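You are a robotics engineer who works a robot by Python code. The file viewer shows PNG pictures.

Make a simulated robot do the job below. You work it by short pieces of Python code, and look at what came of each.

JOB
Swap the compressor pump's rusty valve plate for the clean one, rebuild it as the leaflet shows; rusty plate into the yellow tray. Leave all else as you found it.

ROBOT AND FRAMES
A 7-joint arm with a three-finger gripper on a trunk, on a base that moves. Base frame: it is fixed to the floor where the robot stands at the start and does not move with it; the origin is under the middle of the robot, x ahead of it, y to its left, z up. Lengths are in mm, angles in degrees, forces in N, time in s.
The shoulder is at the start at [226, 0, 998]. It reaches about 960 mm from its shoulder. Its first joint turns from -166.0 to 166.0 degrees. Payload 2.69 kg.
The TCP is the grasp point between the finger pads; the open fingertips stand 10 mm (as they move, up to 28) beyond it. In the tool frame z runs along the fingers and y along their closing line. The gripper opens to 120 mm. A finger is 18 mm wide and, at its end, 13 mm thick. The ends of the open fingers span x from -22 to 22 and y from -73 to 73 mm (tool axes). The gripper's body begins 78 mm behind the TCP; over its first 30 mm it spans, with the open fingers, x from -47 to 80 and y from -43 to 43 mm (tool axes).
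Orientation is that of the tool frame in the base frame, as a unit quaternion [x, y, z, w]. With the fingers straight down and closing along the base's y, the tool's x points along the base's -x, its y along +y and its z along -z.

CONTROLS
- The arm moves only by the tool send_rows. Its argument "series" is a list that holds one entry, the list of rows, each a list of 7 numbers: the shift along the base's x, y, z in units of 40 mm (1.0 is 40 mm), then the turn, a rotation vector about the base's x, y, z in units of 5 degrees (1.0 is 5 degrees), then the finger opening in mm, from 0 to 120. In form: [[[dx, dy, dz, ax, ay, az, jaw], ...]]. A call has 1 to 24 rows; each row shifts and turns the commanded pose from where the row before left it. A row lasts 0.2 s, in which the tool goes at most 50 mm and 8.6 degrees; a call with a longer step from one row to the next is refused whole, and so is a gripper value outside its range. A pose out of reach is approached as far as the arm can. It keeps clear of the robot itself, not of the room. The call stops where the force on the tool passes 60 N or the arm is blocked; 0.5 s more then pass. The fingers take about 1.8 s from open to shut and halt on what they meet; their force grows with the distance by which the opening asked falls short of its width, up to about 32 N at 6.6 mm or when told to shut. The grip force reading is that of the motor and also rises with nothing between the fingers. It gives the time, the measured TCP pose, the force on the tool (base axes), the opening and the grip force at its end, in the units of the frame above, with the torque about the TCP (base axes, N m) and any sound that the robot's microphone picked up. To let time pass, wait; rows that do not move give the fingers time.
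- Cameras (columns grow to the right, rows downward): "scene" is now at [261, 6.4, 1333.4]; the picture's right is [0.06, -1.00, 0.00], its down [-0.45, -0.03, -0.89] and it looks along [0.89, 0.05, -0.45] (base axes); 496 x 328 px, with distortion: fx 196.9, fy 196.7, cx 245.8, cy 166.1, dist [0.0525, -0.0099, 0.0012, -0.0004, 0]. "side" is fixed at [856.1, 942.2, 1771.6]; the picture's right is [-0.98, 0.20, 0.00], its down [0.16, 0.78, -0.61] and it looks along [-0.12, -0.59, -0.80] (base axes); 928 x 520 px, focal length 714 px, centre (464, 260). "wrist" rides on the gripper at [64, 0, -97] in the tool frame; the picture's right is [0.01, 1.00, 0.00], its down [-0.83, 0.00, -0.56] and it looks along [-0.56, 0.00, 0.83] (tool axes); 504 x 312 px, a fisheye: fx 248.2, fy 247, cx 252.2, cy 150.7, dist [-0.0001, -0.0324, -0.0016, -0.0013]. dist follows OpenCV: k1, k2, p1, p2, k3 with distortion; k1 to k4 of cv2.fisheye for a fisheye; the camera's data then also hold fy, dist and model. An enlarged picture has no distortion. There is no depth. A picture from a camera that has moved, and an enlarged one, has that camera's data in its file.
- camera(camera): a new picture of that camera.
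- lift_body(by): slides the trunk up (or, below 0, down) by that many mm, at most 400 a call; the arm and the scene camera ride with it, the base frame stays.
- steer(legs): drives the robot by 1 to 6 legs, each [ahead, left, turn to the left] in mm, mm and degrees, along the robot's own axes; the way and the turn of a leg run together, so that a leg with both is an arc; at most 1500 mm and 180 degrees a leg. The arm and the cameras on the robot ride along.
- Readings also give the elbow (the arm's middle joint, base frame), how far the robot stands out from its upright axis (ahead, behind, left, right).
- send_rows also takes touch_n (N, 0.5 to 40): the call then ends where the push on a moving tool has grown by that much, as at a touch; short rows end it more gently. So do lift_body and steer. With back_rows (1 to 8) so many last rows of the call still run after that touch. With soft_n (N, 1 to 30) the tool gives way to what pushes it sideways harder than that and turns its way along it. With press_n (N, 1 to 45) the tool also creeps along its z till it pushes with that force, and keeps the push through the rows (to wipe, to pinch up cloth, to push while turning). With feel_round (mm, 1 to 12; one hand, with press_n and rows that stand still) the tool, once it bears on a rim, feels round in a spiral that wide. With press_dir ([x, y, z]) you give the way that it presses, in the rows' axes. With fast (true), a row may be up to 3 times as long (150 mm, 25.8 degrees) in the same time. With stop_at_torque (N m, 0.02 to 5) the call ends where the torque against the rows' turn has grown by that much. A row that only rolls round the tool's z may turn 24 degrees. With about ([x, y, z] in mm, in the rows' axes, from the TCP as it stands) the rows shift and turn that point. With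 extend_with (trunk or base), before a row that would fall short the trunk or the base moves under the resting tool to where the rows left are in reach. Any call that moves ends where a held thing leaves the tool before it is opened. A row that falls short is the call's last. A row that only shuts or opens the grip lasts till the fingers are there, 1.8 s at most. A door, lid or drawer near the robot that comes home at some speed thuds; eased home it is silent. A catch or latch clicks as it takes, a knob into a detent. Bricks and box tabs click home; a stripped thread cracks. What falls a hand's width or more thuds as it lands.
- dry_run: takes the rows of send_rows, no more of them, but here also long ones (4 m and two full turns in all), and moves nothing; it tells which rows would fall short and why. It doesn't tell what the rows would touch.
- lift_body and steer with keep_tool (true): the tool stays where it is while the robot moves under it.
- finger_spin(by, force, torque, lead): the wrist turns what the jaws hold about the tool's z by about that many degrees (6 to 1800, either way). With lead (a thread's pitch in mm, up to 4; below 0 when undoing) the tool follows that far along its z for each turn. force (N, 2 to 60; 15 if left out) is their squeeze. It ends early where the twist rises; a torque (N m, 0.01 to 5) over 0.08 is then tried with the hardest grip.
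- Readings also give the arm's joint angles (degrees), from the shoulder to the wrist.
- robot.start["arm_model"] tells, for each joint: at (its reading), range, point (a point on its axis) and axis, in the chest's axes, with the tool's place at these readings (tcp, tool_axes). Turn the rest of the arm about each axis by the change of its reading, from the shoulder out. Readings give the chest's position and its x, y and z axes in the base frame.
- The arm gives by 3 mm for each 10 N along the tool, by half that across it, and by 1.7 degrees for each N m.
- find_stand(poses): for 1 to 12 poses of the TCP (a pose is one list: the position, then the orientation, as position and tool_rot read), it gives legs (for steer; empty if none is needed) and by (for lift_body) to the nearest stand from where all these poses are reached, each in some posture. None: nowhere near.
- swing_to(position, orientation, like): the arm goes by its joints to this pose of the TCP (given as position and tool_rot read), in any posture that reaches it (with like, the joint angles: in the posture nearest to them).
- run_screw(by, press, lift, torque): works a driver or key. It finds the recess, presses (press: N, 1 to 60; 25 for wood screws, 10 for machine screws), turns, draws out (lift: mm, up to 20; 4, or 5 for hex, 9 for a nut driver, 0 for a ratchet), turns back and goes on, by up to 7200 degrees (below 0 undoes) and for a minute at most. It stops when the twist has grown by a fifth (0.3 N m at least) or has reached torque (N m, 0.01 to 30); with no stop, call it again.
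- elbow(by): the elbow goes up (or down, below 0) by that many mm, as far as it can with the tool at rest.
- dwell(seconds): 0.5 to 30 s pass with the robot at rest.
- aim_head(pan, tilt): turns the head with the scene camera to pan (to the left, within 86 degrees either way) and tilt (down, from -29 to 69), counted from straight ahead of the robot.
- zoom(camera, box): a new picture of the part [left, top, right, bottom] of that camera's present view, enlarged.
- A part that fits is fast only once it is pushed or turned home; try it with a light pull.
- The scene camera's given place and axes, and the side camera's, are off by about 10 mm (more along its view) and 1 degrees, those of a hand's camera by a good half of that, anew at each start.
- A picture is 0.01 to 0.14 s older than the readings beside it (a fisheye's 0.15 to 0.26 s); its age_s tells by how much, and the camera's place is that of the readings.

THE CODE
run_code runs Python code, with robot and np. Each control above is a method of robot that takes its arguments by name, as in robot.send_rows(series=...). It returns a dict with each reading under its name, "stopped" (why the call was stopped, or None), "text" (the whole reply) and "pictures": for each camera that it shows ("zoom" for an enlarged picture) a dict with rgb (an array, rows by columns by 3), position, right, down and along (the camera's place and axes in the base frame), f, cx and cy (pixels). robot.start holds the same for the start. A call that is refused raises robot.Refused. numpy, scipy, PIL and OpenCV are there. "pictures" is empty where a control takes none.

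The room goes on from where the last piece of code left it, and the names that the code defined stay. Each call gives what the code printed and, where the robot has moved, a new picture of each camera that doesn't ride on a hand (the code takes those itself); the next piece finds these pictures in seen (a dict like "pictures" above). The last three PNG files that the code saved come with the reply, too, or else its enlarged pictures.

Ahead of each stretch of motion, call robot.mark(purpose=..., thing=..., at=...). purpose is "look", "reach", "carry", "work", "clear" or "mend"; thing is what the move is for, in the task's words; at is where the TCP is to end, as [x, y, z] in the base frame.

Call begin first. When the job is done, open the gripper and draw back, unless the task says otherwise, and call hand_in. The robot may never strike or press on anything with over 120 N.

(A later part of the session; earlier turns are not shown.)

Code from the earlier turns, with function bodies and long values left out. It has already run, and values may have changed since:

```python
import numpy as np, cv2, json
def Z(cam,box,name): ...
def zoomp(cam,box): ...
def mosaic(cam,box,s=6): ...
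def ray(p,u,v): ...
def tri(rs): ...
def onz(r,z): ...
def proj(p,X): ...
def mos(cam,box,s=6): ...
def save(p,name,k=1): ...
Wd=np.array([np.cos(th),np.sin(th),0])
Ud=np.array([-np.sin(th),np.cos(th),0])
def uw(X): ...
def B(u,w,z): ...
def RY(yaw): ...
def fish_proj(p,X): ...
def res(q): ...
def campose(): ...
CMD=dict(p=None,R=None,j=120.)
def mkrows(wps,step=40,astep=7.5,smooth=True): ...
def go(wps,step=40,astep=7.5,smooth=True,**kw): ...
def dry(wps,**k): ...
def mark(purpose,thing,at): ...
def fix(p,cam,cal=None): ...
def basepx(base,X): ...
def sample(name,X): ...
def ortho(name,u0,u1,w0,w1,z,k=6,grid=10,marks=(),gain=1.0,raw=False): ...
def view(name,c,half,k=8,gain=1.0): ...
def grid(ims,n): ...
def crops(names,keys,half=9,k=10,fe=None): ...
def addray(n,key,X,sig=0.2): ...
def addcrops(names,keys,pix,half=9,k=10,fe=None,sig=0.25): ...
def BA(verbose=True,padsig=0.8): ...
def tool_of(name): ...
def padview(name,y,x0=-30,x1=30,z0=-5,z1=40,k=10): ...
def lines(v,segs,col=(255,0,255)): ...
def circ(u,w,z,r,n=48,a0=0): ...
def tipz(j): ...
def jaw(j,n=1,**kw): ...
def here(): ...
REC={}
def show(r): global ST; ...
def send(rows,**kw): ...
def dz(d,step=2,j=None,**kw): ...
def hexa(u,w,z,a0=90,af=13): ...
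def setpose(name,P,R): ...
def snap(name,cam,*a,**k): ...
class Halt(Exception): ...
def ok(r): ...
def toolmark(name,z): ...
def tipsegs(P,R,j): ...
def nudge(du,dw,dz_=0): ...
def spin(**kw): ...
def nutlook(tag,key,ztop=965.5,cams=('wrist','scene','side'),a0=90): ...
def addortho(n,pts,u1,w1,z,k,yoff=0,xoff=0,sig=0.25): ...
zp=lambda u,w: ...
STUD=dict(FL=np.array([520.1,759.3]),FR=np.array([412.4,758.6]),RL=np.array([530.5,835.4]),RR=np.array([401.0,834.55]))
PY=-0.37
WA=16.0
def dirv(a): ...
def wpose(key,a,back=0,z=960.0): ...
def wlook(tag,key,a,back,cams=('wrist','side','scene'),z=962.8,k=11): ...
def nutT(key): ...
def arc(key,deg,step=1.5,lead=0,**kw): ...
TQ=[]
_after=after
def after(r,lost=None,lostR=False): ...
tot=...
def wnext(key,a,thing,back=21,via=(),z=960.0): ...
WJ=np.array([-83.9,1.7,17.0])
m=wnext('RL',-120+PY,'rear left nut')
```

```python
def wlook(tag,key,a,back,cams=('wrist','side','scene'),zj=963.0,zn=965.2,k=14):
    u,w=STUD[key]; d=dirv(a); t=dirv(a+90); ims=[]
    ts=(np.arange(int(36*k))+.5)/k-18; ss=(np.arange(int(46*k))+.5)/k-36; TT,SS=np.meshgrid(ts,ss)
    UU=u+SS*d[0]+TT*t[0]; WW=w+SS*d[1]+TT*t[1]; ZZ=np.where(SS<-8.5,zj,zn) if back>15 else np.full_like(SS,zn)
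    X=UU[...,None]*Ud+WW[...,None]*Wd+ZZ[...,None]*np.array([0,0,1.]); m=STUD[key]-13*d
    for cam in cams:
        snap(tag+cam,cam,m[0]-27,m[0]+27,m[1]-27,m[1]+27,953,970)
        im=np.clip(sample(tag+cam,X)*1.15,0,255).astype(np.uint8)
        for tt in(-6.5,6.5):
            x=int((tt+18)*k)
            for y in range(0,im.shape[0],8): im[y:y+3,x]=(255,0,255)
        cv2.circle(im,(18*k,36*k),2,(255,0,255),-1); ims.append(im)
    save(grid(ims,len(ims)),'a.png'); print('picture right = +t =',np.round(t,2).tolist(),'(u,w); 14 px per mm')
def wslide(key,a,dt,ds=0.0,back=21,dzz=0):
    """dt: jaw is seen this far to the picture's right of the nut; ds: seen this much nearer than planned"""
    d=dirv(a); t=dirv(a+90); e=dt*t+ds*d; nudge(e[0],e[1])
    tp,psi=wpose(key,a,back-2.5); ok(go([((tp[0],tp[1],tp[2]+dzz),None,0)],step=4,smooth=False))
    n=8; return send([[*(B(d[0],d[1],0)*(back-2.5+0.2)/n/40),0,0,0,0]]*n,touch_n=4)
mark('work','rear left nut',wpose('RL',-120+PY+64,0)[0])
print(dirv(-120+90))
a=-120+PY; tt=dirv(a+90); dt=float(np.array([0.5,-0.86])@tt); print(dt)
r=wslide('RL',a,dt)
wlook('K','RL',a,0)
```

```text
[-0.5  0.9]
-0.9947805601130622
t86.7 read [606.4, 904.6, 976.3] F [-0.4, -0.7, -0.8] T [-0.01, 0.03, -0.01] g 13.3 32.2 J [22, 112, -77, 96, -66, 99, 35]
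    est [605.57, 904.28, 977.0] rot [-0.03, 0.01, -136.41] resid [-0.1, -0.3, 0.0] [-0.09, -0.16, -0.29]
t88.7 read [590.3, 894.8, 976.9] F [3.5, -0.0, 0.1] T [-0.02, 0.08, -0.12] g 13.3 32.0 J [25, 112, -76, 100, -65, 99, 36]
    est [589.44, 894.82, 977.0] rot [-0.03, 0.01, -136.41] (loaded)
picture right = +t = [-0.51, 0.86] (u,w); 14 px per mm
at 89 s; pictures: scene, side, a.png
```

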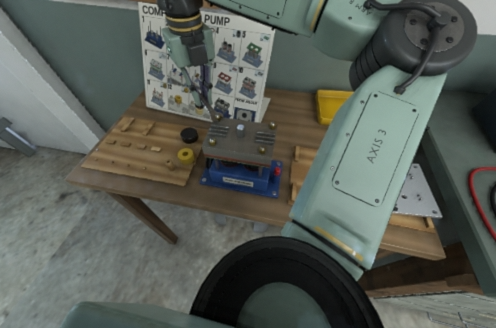

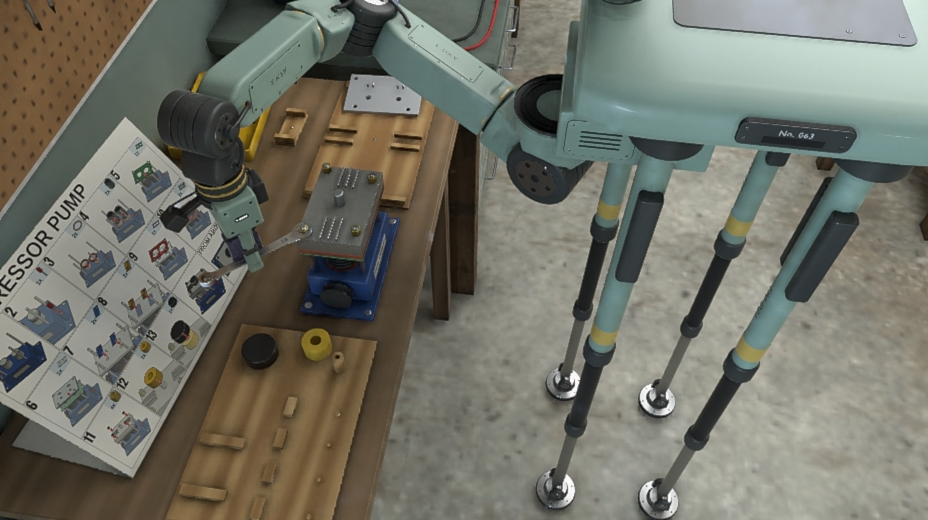

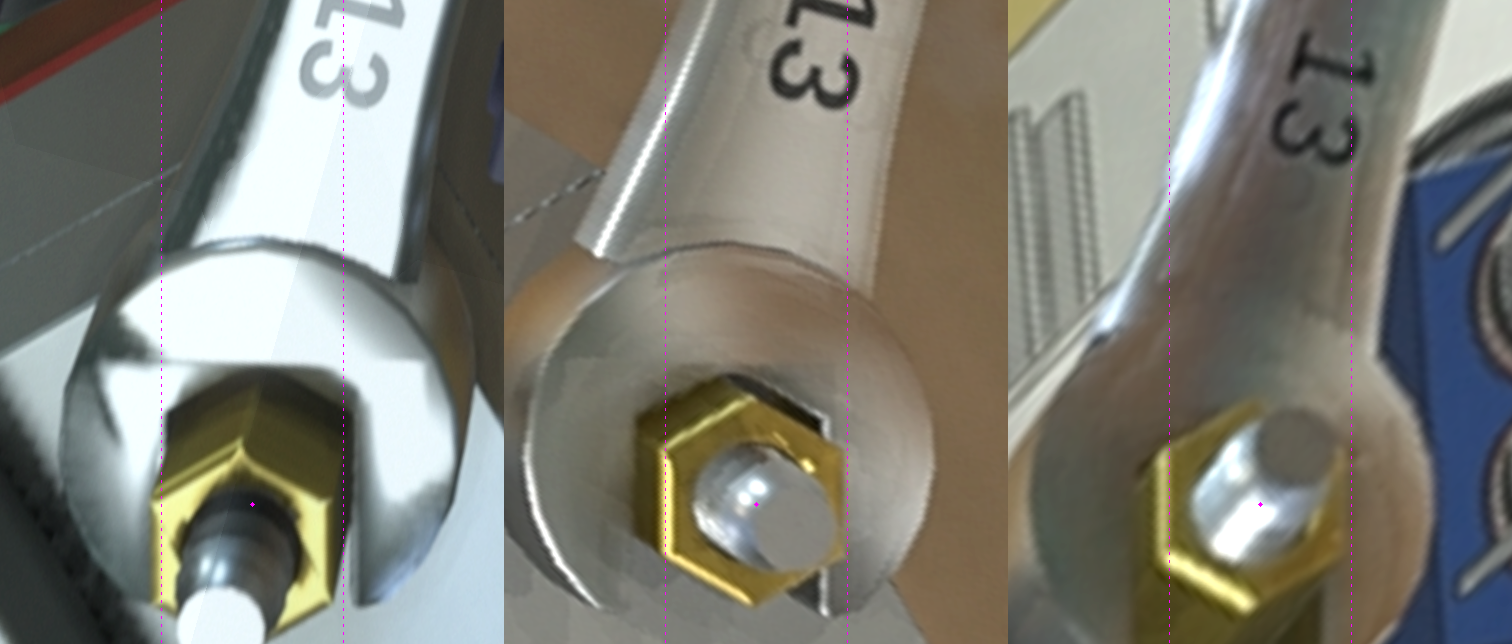

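```python
def go(wps,step=40,astep=7.5,smooth=True,settle=0,**kw):
    rows,p,R,j=mkrows(wps,step,astep,smooth)
    rows+=[[0,0,0,0,0,0,rows[-1][6]]]*settle
    while rows:
        r=send(rows[:24],**kw); rows=rows[24:]
        if r['stopped']: break
    return r
def wnext(key,a,thing,back=21,via=(),z=960.0):
    h=here(); psi0=(CMD['R']*RY(0).inv()).as_euler('zyx',degrees=True)[0]; d=dirv(psi0+WA)
    p1=(h[0]-16*d[0],h[1]-16*d[1],h[2]); p2=(h[0]-22*d[0],h[1]-22*d[1],h[2]+22)
    tp,psi=wpose(key,a,back,z)
    wps=[(p1,None,0,8),(p2,None,0,12)]+list(via)+[((tp[0],tp[1],tp[2]+22),psi,0,30),(tp,psi,0,11)]
    mark('carry','wrench to '+thing,tp)
    ok(go(wps,settle=2)); return wlook('K',key,a,back)
ok(arc('RL',64,3.2))
snap('sideL','side',510,550,815,855,953,970); vL=ortho('sideL',510,550,815,855,965.2,12,10); save(vL,'b.png')
wnext('FL',-60+PY,'front left nut')
```

```text
t93.0 read [610.8, 806.5, 976.8] F [4.6, -3.2, -0.2] T [0.06, 0.08, -0.12] g 13.3 31.8 J [22, 107, -68, 112, -65, 103, -12]
    est [609.75, 808.48, 977.0] rot [-0.02, 0.02, -72.41] (loaded)
    torque about nut -0.00
t95.7 read [619.3, 728.4, 977.5] F [-0.2, 0.2, -0.9] T [0.03, -0.02, -0.01] g 13.3 32.0 J [20, 111, -65, 121, -59, 99, 4]
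    mean force: [0.14, 0.24, -0.98]
    est [619.51, 727.52, 977.09] rot [0.0, 0.0, -76.38] resid [0.2, 0.3, 0.8] [0.01, 0.01, -0.15]
picture right = +t = [0.49, 0.87] (u,w); 14 px per mm
at 96 s; pictures: scene, side, b.png, a.png
```

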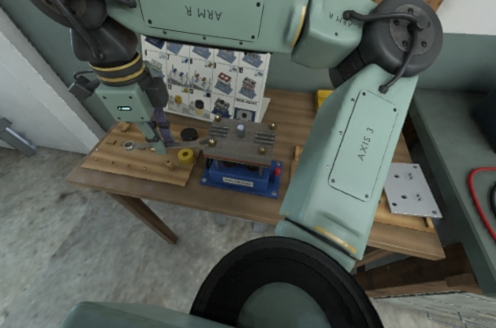

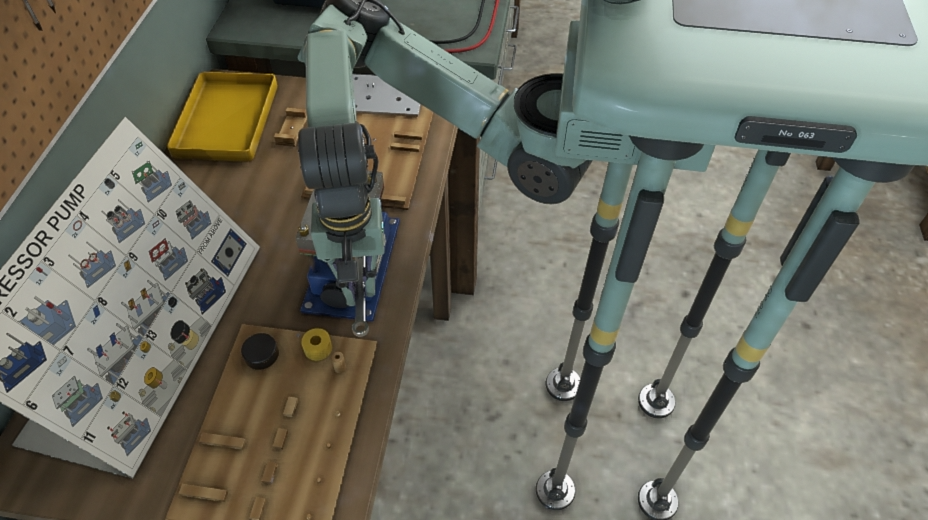

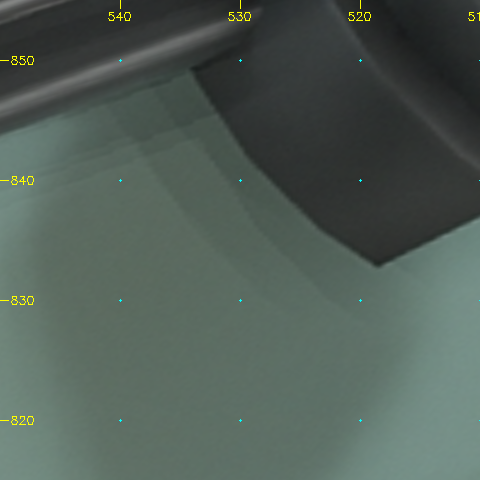

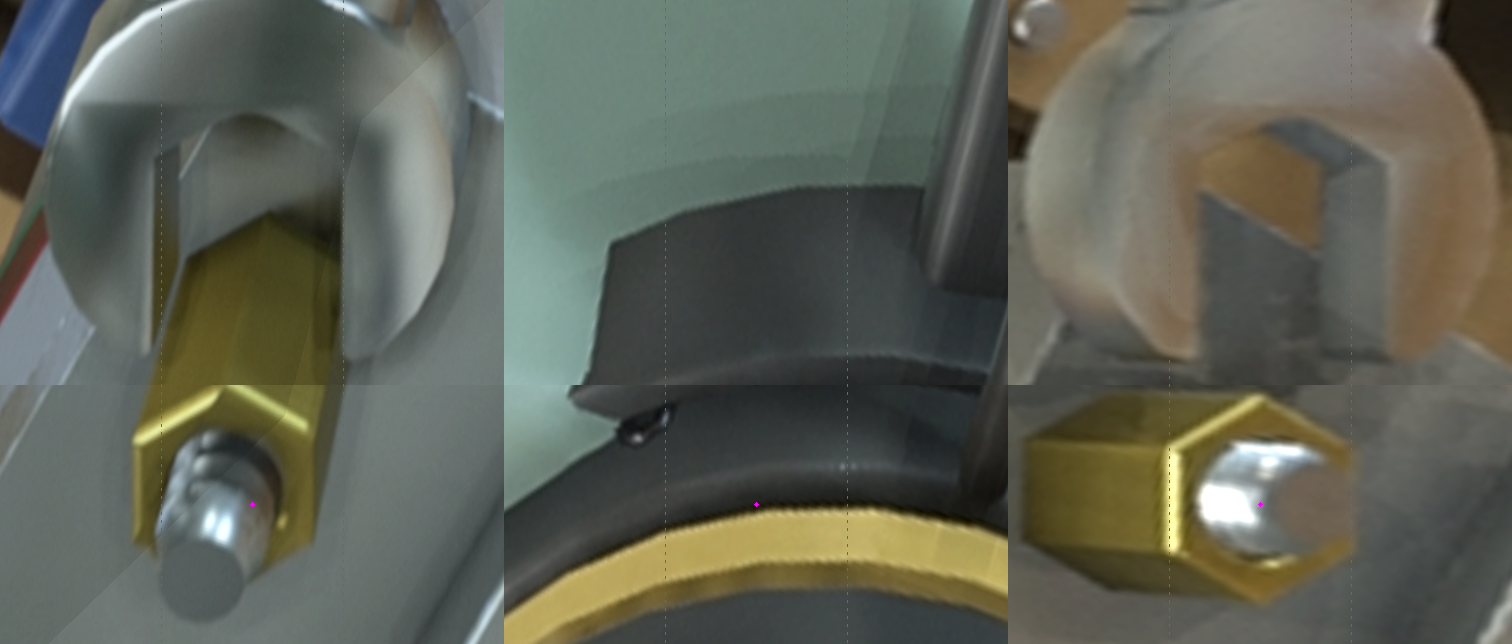

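```python
a=-60+PY
mark('work','front left nut',wpose('FL',a+64,0)[0])
r=wslide('FL',a,1.55,0.5)
e=B(*STUD['FL'],960)-(CMD['p']+CMD['R'].apply(WJ)); print('left to go',uw(e))
if np.linalg.norm(e[:2])<1.8:
    ok(arc('FL',64,3.2))
    wnext('FR',PY,'front right nut')
else: wlook('K','FL',a,0)
```

```text
t96.2 read [616.6, 727.5, 975.1] F [-0.0, -0.1, -0.6] T [-0.05, 0.02, 0.03] g 13.3 31.5 J [21, 110, -65, 121, -59, 99, 4]
    est [617.27, 728.66, 976.88] rot [0.0, 0.0, -76.39] resid [-0.6, -0.8, -1.2] [0.02, 0.01, -0.1]
t97.4 read [613.6, 728.9, 976.5] F [1.3, -0.3, -0.8] T [0.02, -0.02, 0.01] g 13.3 31.6 J [21, 110, -65, 122, -59, 99, 3]
    stopped in row 3: the force on the tool changed by as much as was asked; the commanded pose now lies on the row's line, as far along as the tool got
    est [614.24, 730.2, 976.86] rot [0.0, -0.0, -76.39] resid [12.2, -9.6, -0.1] [0.03, -0.01, -0.06]
left to go [-13.    7.7   0.1]
picture right = +t = [0.49, 0.87] (u,w); 14 px per mm
at 97 s; pictures: scene, side, a.png
```

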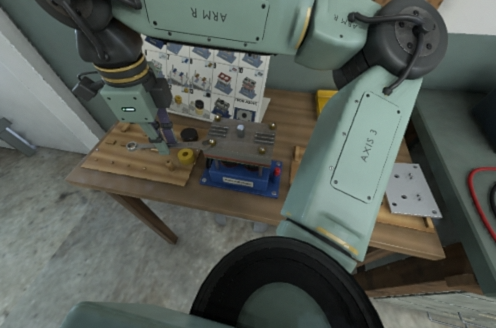

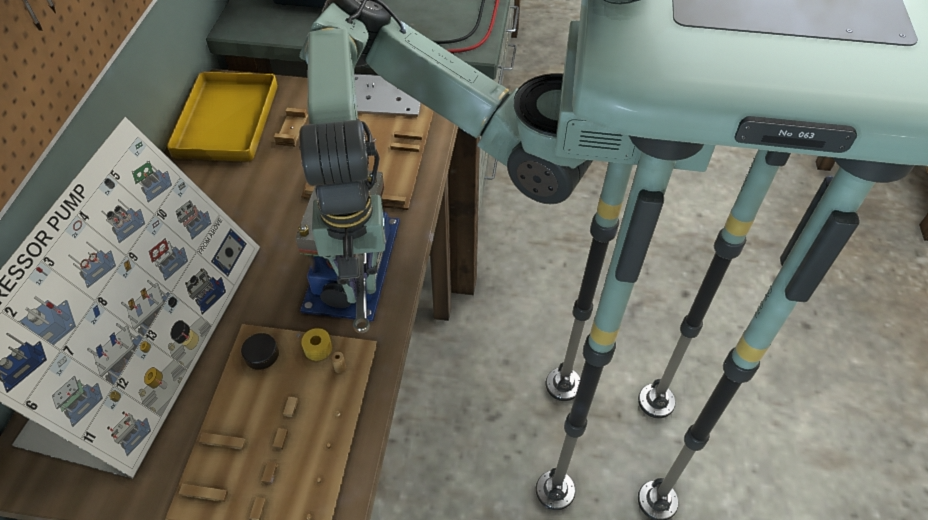

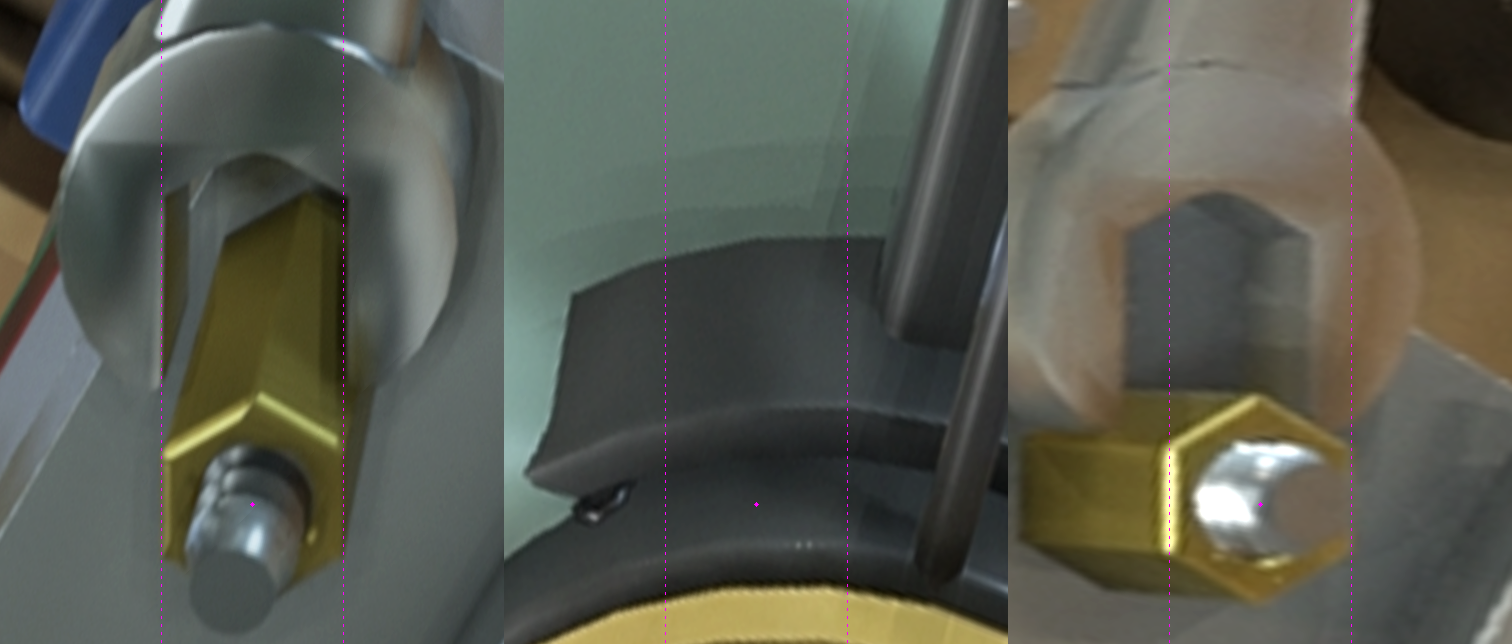

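```python
wlook('K','FL',a,16,cams=('wrist','scene'),k=18)
```

```text
picture right = +t = [0.49, 0.87] (u,w); 14 px per mm
at 97 s; pictures: a.png
```

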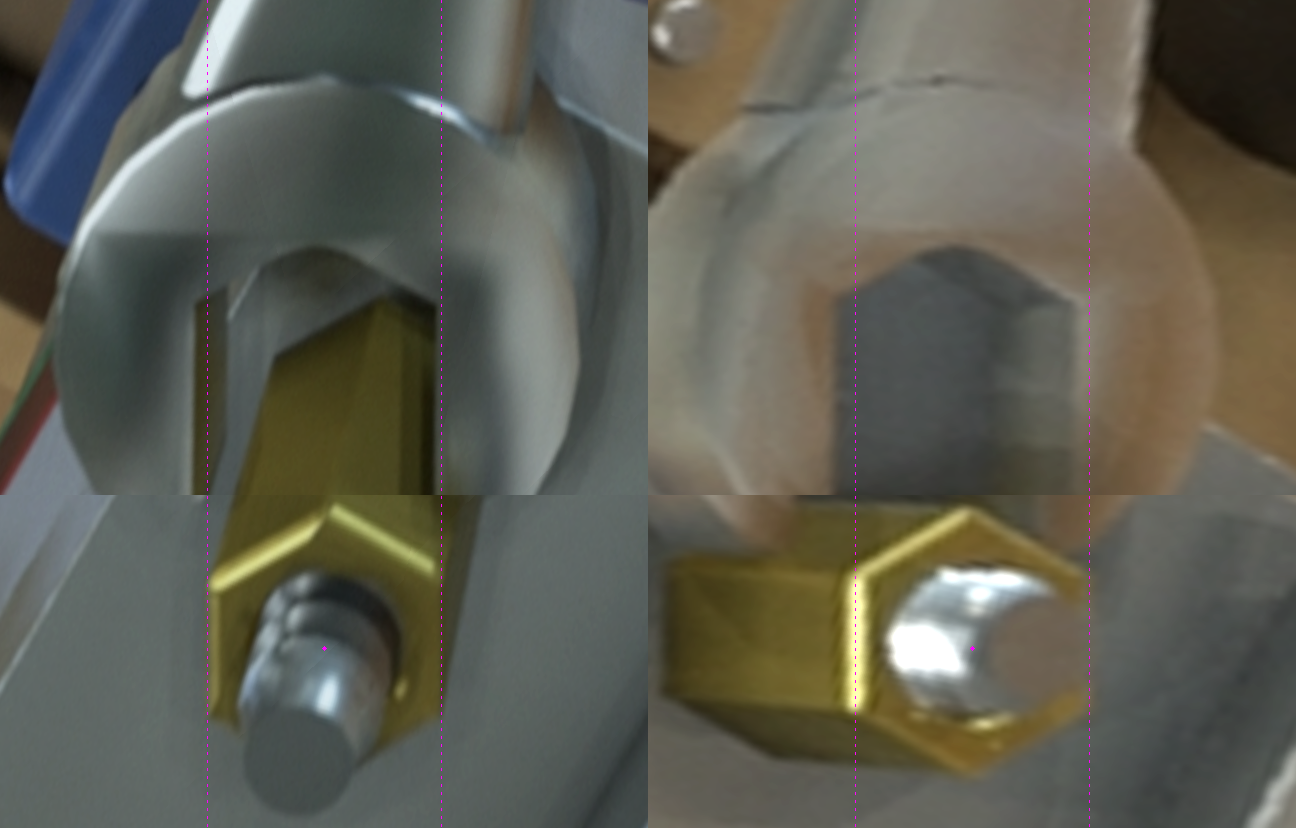

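```python
d=dirv(a); t=dirv(a+90)
nudge(*(-0.65*t))
e=uw(B(*STUD['FL'],960)-(CMD['p']+CMD['R'].apply(WJ)))[:2]; s_=e@d; print(s_,e@t)
rows=[[*(B(*(0.65*t-0.3*d),0)/40),0,0,0,0]]+[[*(B(*(d*(s_+0.3)/7),0)/40),0,0,0,0]]*7
r=send(rows,touch_n=5)
e=B(*STUD['FL'],960)-(CMD['p']+CMD['R'].apply(WJ)); print('left to go',uw(e))
if np.linalg.norm(e[:2])<1.8:
    ok(arc('FL',64,3.2))
    wnext('FR',PY,'front right nut')
else: wlook('K','FL',a,16)
```

```text
15.107696658215707 0.9243617751687125
t100.0 read [602.8, 736.8, 977.3] F [2.0, -0.1, -0.6] T [0.01, -0.03, 0.02] g 13.3 31.7 J [24, 109, -64, 122, -59, 100, 2]
    stopped in row 8: the force on the tool changed by as much as was asked; the commanded pose now lies on the row's line, as far along as the tool got
    est [602.02, 736.44, 977.68] rot [0.02, 0.01, -76.39] resid [0.9, -1.2, 0.8] [0.05, 0.31, 0.03]
left to go [-0.8  1.5 -0.7]
t104.3 read [535.9, 674.3, 975.9] F [1.5, 0.7, -0.2] T [-0.03, 0.03, 0.21] g 13.3 31.9 J [31, 105, -53, 136, -52, 102, -55]
    est [535.46, 675.65, 977.68] rot [0.02, 0.0, -12.39] (loaded)
    torque about nut 0.07
t107.2 read [435.3, 656.6, 975.4] F [-0.7, -0.2, -0.5] T [0.06, 0.03, -0.01] g 13.3 31.9 J [56, 104, -43, 145, -43, 102, -64]
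    mean force: [-0.22, -0.22, -0.53]
    est [434.46, 656.37, 976.11] rot [0.01, 0.01, -16.37] resid [-0.2, -0.5, -1.6] [0.1, 0.25, 0.05]
picture right = +t = [1.0, 0.01] (u,w); 14 px per mm
at 107 s; pictures: scene, side, a.png
```

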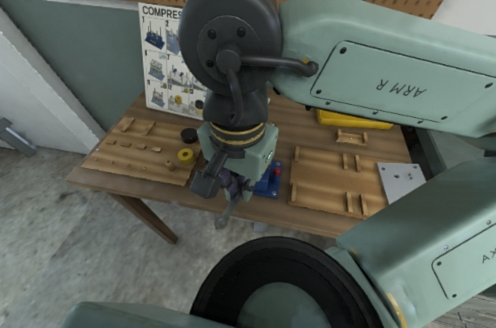

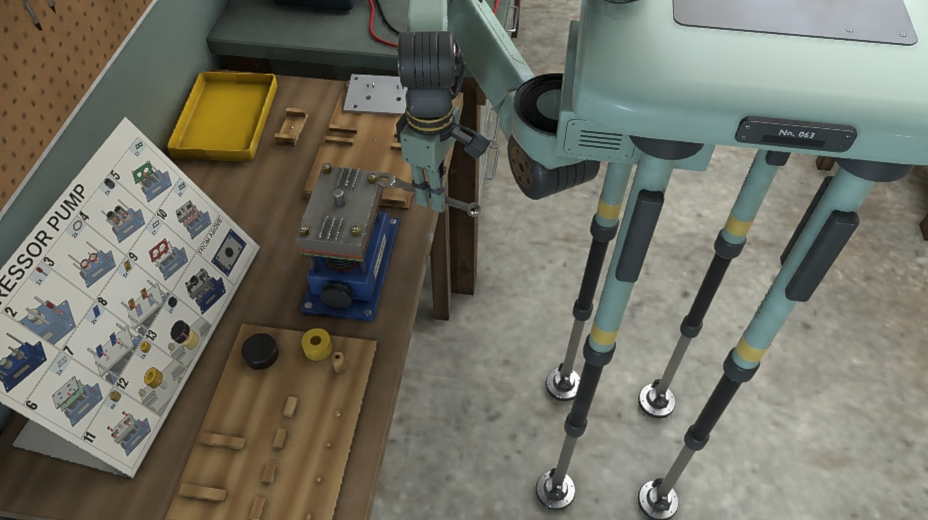

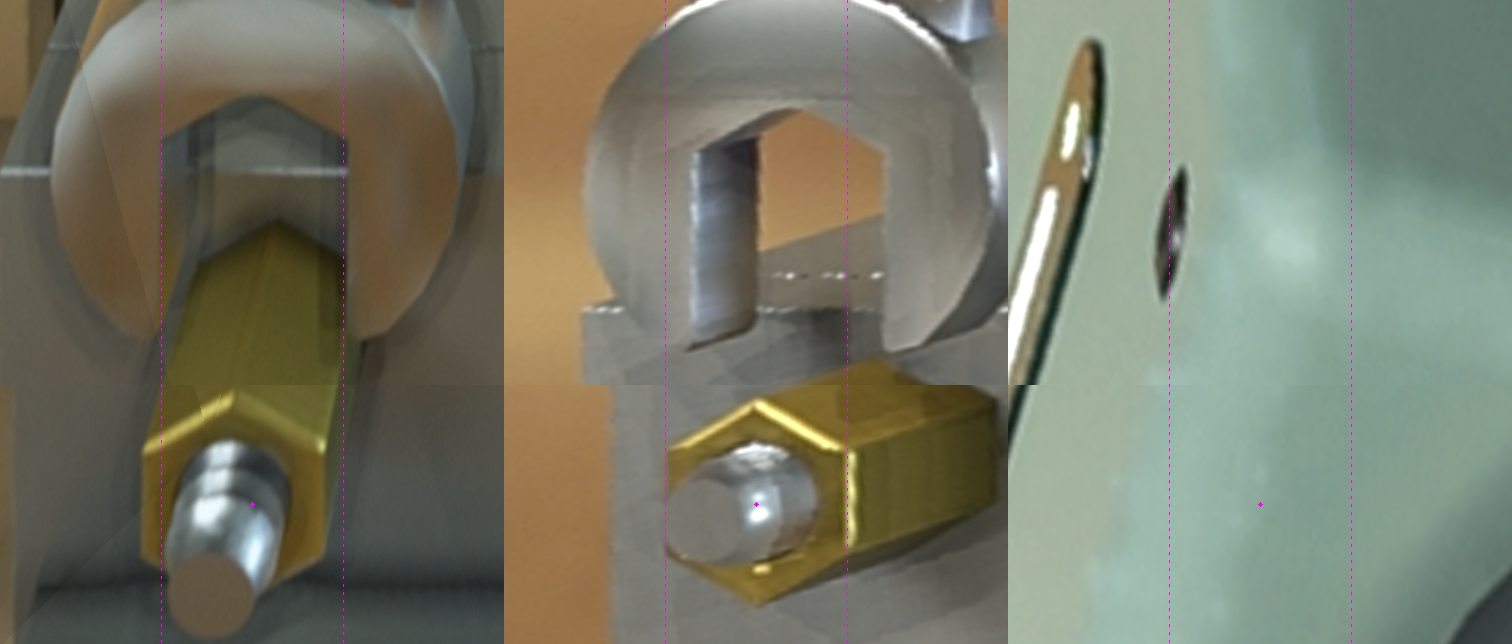

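```python
a=PY; d=dirv(a); t=dirv(a+90)
mark('work','front right nut',wpose('FR',a+64,0)[0])
nudge(*(1.05*t-0.8*d),-0.5)
tp,psi=wpose('FR',a,16.3); ok(go([(tp,None,0)],step=2.5,smooth=False,settle=2))
wlook('K','FR',a,16.3,cams=('wrist','side'),k=18)
```

```text
t108.3 read [433.1, 661.2, 977.5] F [0.9, -0.0, -0.9] T [0.01, 0.05, 0.01] g 13.3 32.1 J [56, 103, -44, 144, -44, 103, -65]
    mean force: [0.53, -0.02, -0.62]
    est [434.11, 661.28, 977.27] rot [0.02, 0.03, -16.37] resid [-1.1, -0.1, 0.7] [0.12, 0.25, 0.03]
picture right = +t = [1.0, 0.01] (u,w); 14 px per mm
at 108 s; pictures: scene, side, a.png
```

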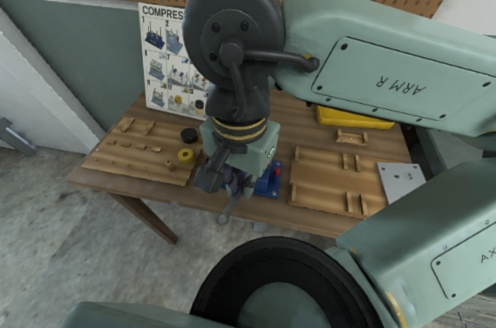

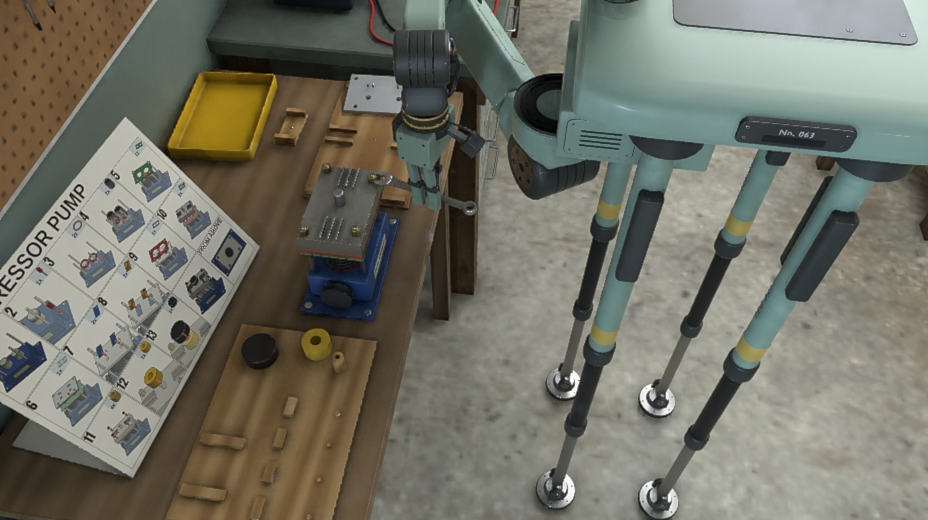

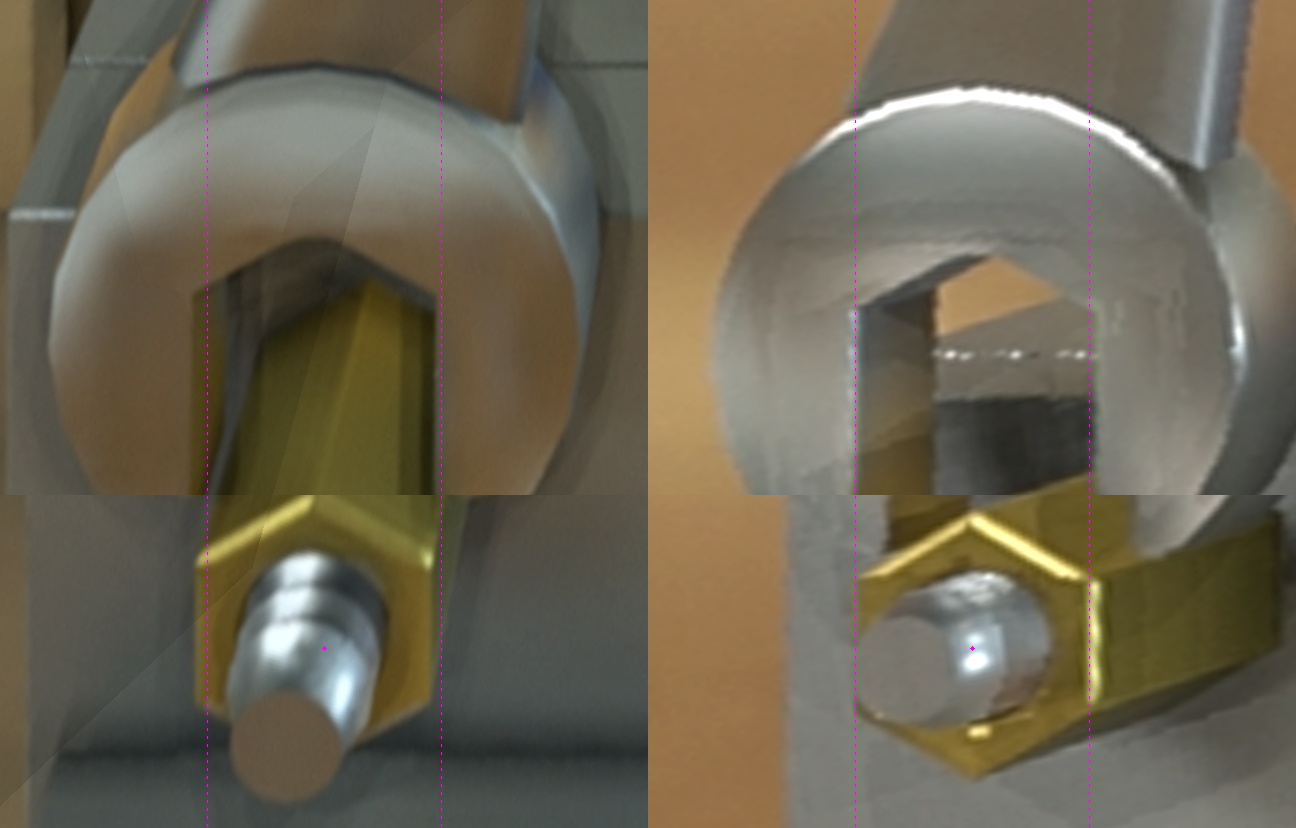

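```python
r=send([[*(B(*(d*15.9/7),0)/40),0,0,0,0]]*7,touch_n=5)
e=B(*STUD['FR'],960)-(CMD['p']+CMD['R'].apply(WJ)); print('left to go',uw(e))
if np.linalg.norm(e[:2])<1.8:
    ok(arc('FR',64,3.2))
snap('sideM','side',385,550,740,855,953,970)
save(ortho('sideM',385,550,740,855,965.2,7,10),'a.png')
```

```text
t110.0 read [432.7, 676.2, 978.6] F [1.0, -4.7, -0.4] T [0.11, 0.05, 0.0] g 13.3 32.2 J [58, 106, -46, 142, -45, 101, -69]
    est [434.0, 677.18, 977.27] rot [0.02, 0.03, -16.37] (loaded)
left to go [ 0.4  0.4 -0.2]
t114.3 read [347.9, 701.7, 977.9] F [-3.6, -4.1, 0.5] T [0.02, 0.02, 0.09] g 13.3 32.1 J [76, 101, -47, 140, -48, 106, -153]
    est [348.69, 703.49, 977.27] rot [0.03, 0.01, 47.63] (loaded)
    torque about nut 0.03
at 114 s; pictures: scene, side, a.png
```

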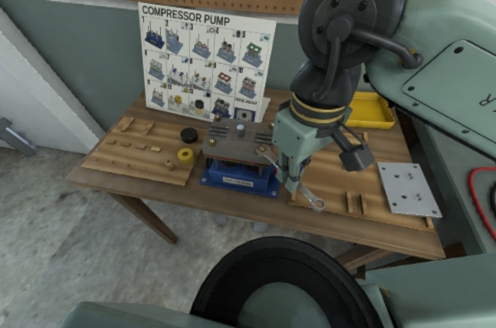

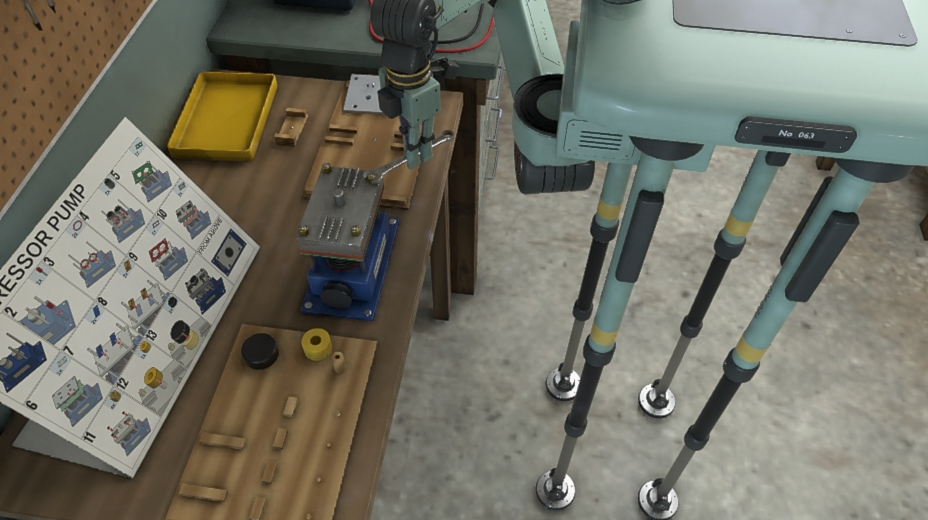

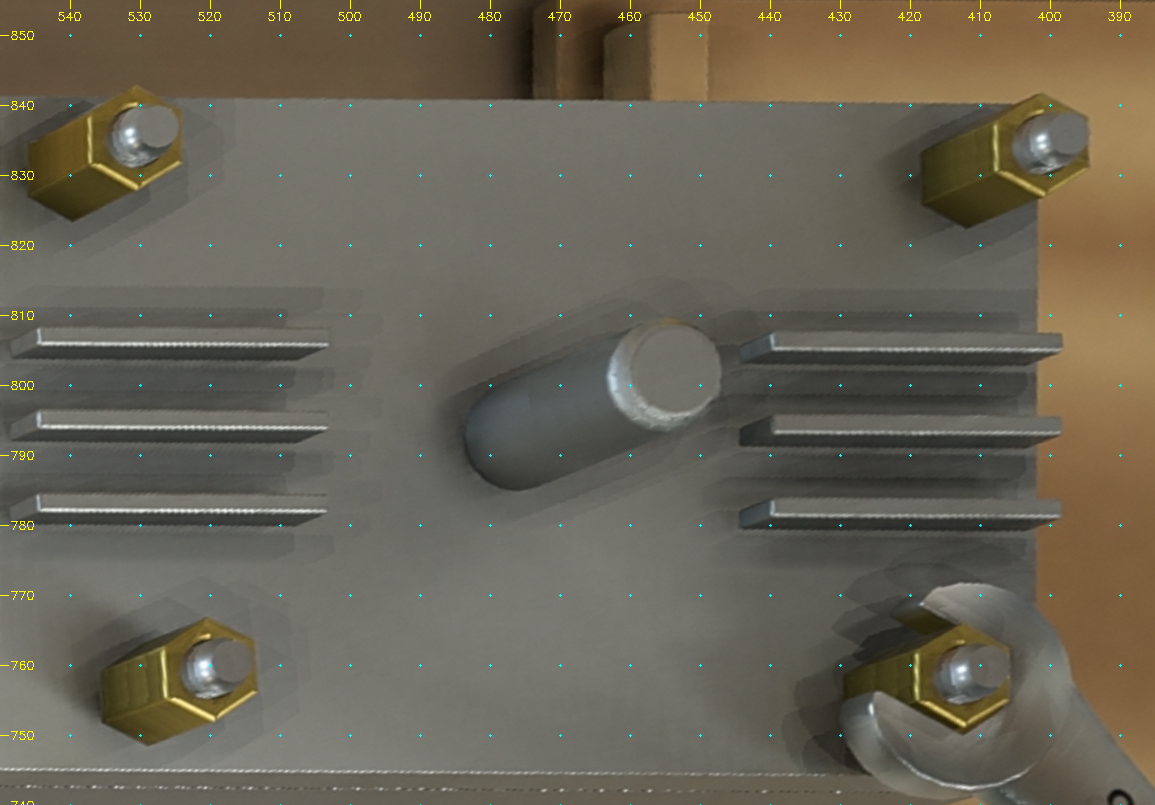

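```python
def wback():
    h=here(); psi0=(CMD['R']*RY(0).inv()).as_euler('zyx',degrees=True)[0]; d=dirv(psi0+WA)
    return [((h[0]-16*d[0],h[1]-16*d[1],h[2]),None,0,8),((h[0]-24*d[0],h[1]-24*d[1],h[2]+26),None,0,14)]
wr=REC['wrench'][0]
mark('carry','wrench',wr)
ok(go(wback()+[((240,850,975),-35,0),((wr[0],wr[1],875),-89.7,0),((wr[0],wr[1],844),-89.7,0,16)]))
r=dz(-9,1.8,touch_n=2.5)
snap('N','wrist',55,200,970,1020,815,830)
save(ortho('N',60,250,975,1015,821.5,9,10,gain=1.4),'b.png')
```

```text
t119.6 read [172.1, 977.0, 886.5] F [-0.8, -0.4, -0.4] T [-0.02, -0.0, 0.03] g 13.3 32.0 J [69, 109, -89, 94, -71, 89, -73]
    est [172.76, 976.66, 887.39] rot [-0.01, 0.02, -82.89] resid [-1.5, -0.5, -0.4] [-0.28, 0.13, -0.44]
t120.8 read [162.8, 996.4, 844.2] F [-0.1, 0.8, -1.3] T [0.0, 0.0, 0.0] g 13.3 32.0 J [67, 106, -94, 91, -74, 86, -68]
    est [163.02, 994.86, 843.9] rot [-0.01, 0.03, -89.72] resid [-1.0, 0.4, 0.0] [-0.16, 0.11, -0.01]
t122.2 read [164.0, 995.1, 838.2] F [-0.5, -0.9, 0.3] T [0.02, 0.05, 0.0] g 13.3 31.8 J [66, 105, -94, 91, -75, 86, -68]
    stopped in row 5: the force on the tool changed by as much as was asked; the commanded pose now lies on the row's line, as far along as the tool got
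    est [162.95, 995.06, 838.31] rot [-0.01, 0.04, -89.72] resid [-0.4, 1.1, 3.4] [-0.08, 0.2, 0.01]
at 122 s; pictures: scene, side, b.png
```

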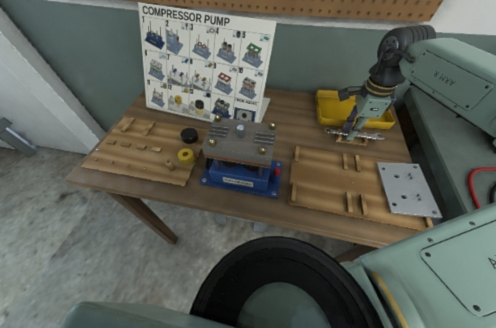

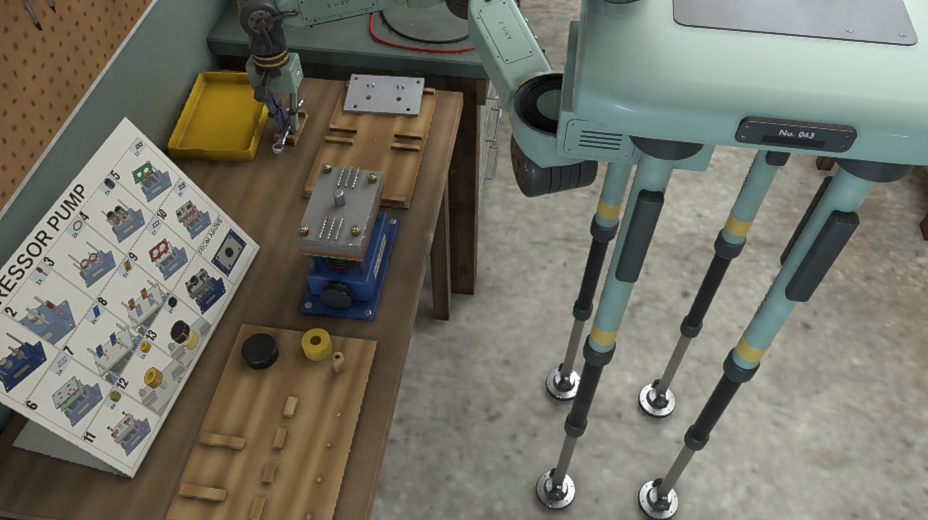

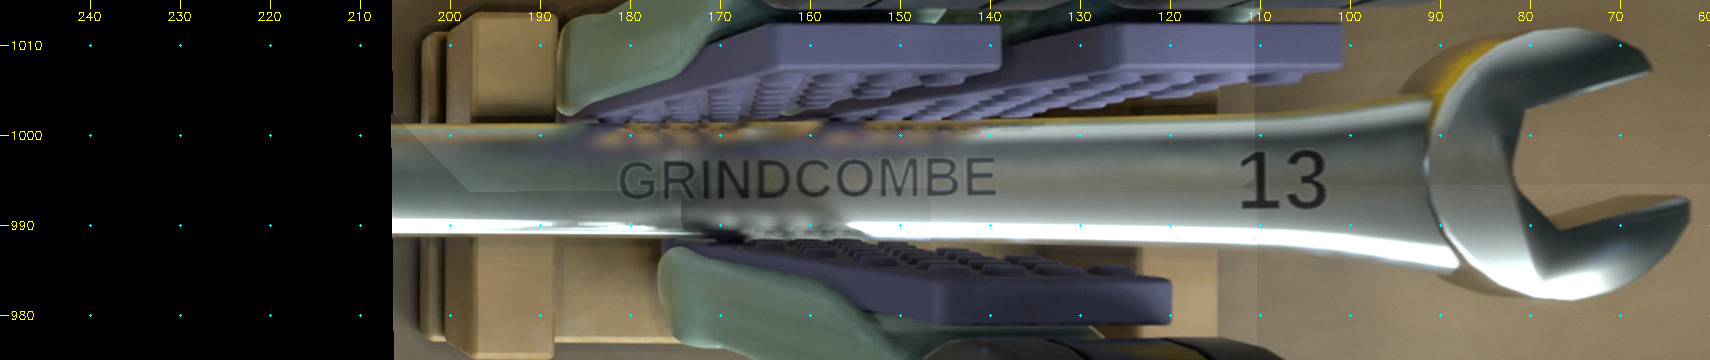

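```python
REC['wrench2']=(here(),CMD['R'])
mark('clear','wrench',(163,995,880))
ok(jaw(27))
h=here()
mark('reach','rear right nut',(*STUD['RR'],988.5))
ok(go([((h[0],h[1],880),None,27,22),((300,900,1005),-35,24),((*STUD['RR'],1010),PY,24),((*STUD['RR'],1000),PY,24)],step=48,astep=8.3,settle=2))
def studlook(key,z=969.2,tag='S',r=2.6,half=14,k=20,cams=('wrist',),c=None):
    u,w=STUD[key] if c is None else c; ims=[]
    for cam in cams:
        snap(tag+cam,cam,u-half,u+half,w-half,w+half,z-12,z+3); P,R=CMD['p'],CMD['R']; ax=R.apply([0,0,1.]); m=uw(P+ax*(z-P[2])/ax[2])
        ims.append(ortho(tag+cam,u-half,u+half,w-half,w+half,z,k,5,marks=[(m[0],m[1],r)],gain=1.25))
    save(grid(ims,len(ims)),'a.png'); print('axis at',np.round(m,2).tolist())
studlook('RR',cams=('wrist','scene'))
```

```text
t123.0 read [164.1, 995.1, 838.1] F [0.3, -0.1, -0.1] T [0.03, -0.02, -0.04] g 27.3 0.0 J [66, 105, -94, 91, -75, 86, -68]
    mean force: [-0.32, -0.04, -0.13]
    est [162.95, 995.06, 838.31] rot [-0.01, 0.04, -89.72] resid [-0.3, 0.9, -0.1] [-0.08, 0.19, 0.01]
t127.3 read [401.4, 835.0, 999.3] F [-0.0, -0.6, -0.8] T [0.0, -0.02, 0.0] g 24.5 0.0 J [60, 112, -63, 119, -57, 101, -113]
    mean force: [-0.07, -0.04, -0.04]
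    est [401.03, 834.73, 999.78] rot [-0.0, 0.01, -0.37] resid [0.2, 1.2, -0.4] [-0.09, 0.17, 0.02]
axis at [401.04, 834.74, 969.2]
at 127 s; pictures: scene, side, a.png
```

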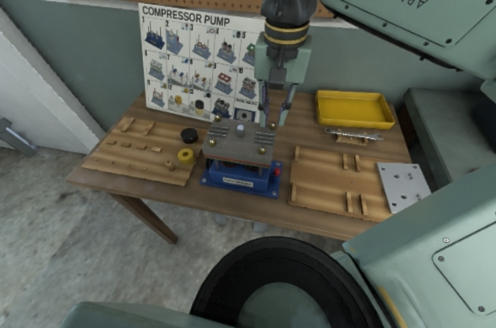

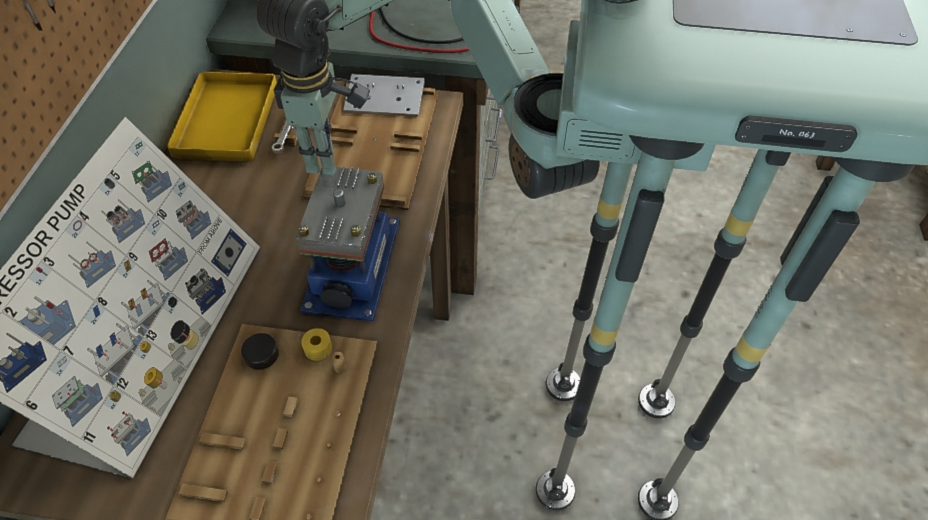

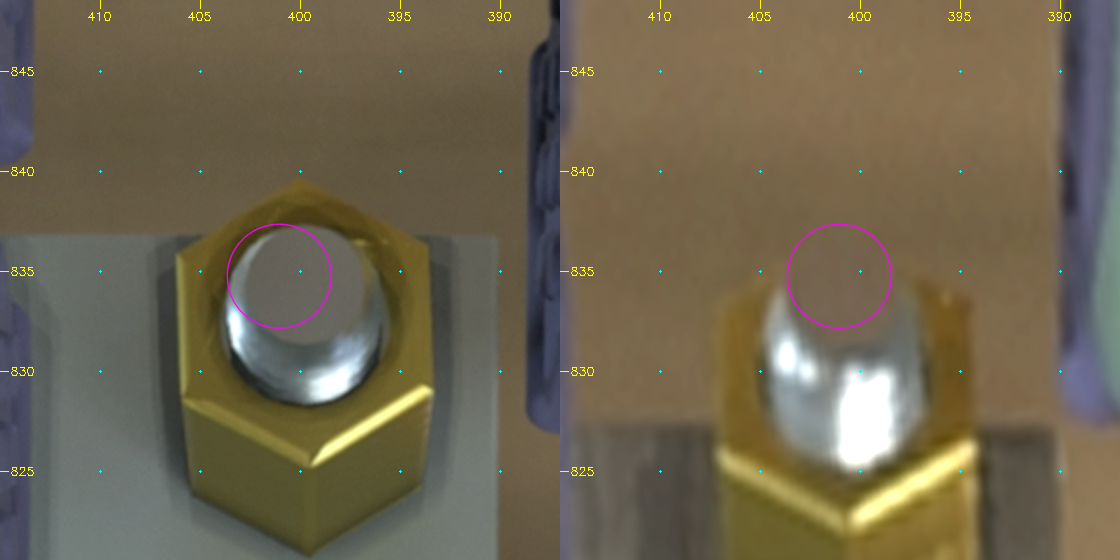

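```python
nudge(1.15,0.2)
ok(go([((*STUD['RR'],988.5),PY,24)],step=6))
mark('work','rear right nut',(*STUD['RR'],1000))
r=spin(by=-1800,force=25,lead=-1.25)
nutlook('G','RR',cams=('wrist','scene'))
```

```text
t128.5 read [400.8, 834.4, 988.2] F [0.2, -0.6, -0.3] T [0.03, 0.01, 0.0] g 24.5 0.1 J [60, 111, -64, 120, -58, 100, -112]
    est [400.92, 834.55, 988.43] rot [-0.0, 0.01, -0.38] resid [-0.6, 0.0, -0.2] [-0.06, 0.28, -0.18]
t194.6 read [401.3, 833.9, 992.0] F [0.2, -0.1, -0.3] T [-0.02, -0.03, -0.02] g 20.9 0.1 J [52, 96, -56, 120, -66, 115, -144]
    mean force: [-0.18, 0.15, 0.06] | fingers rolled: -760.0 | strokes: 5
    est [400.92, 834.5, 991.96] rot [-0.02, 0.03, 39.47] resid [-0.0, -0.4, 3.5] [-0.32, 0.4, 0.07]
at 195 s; pictures: scene, side, b.png
```

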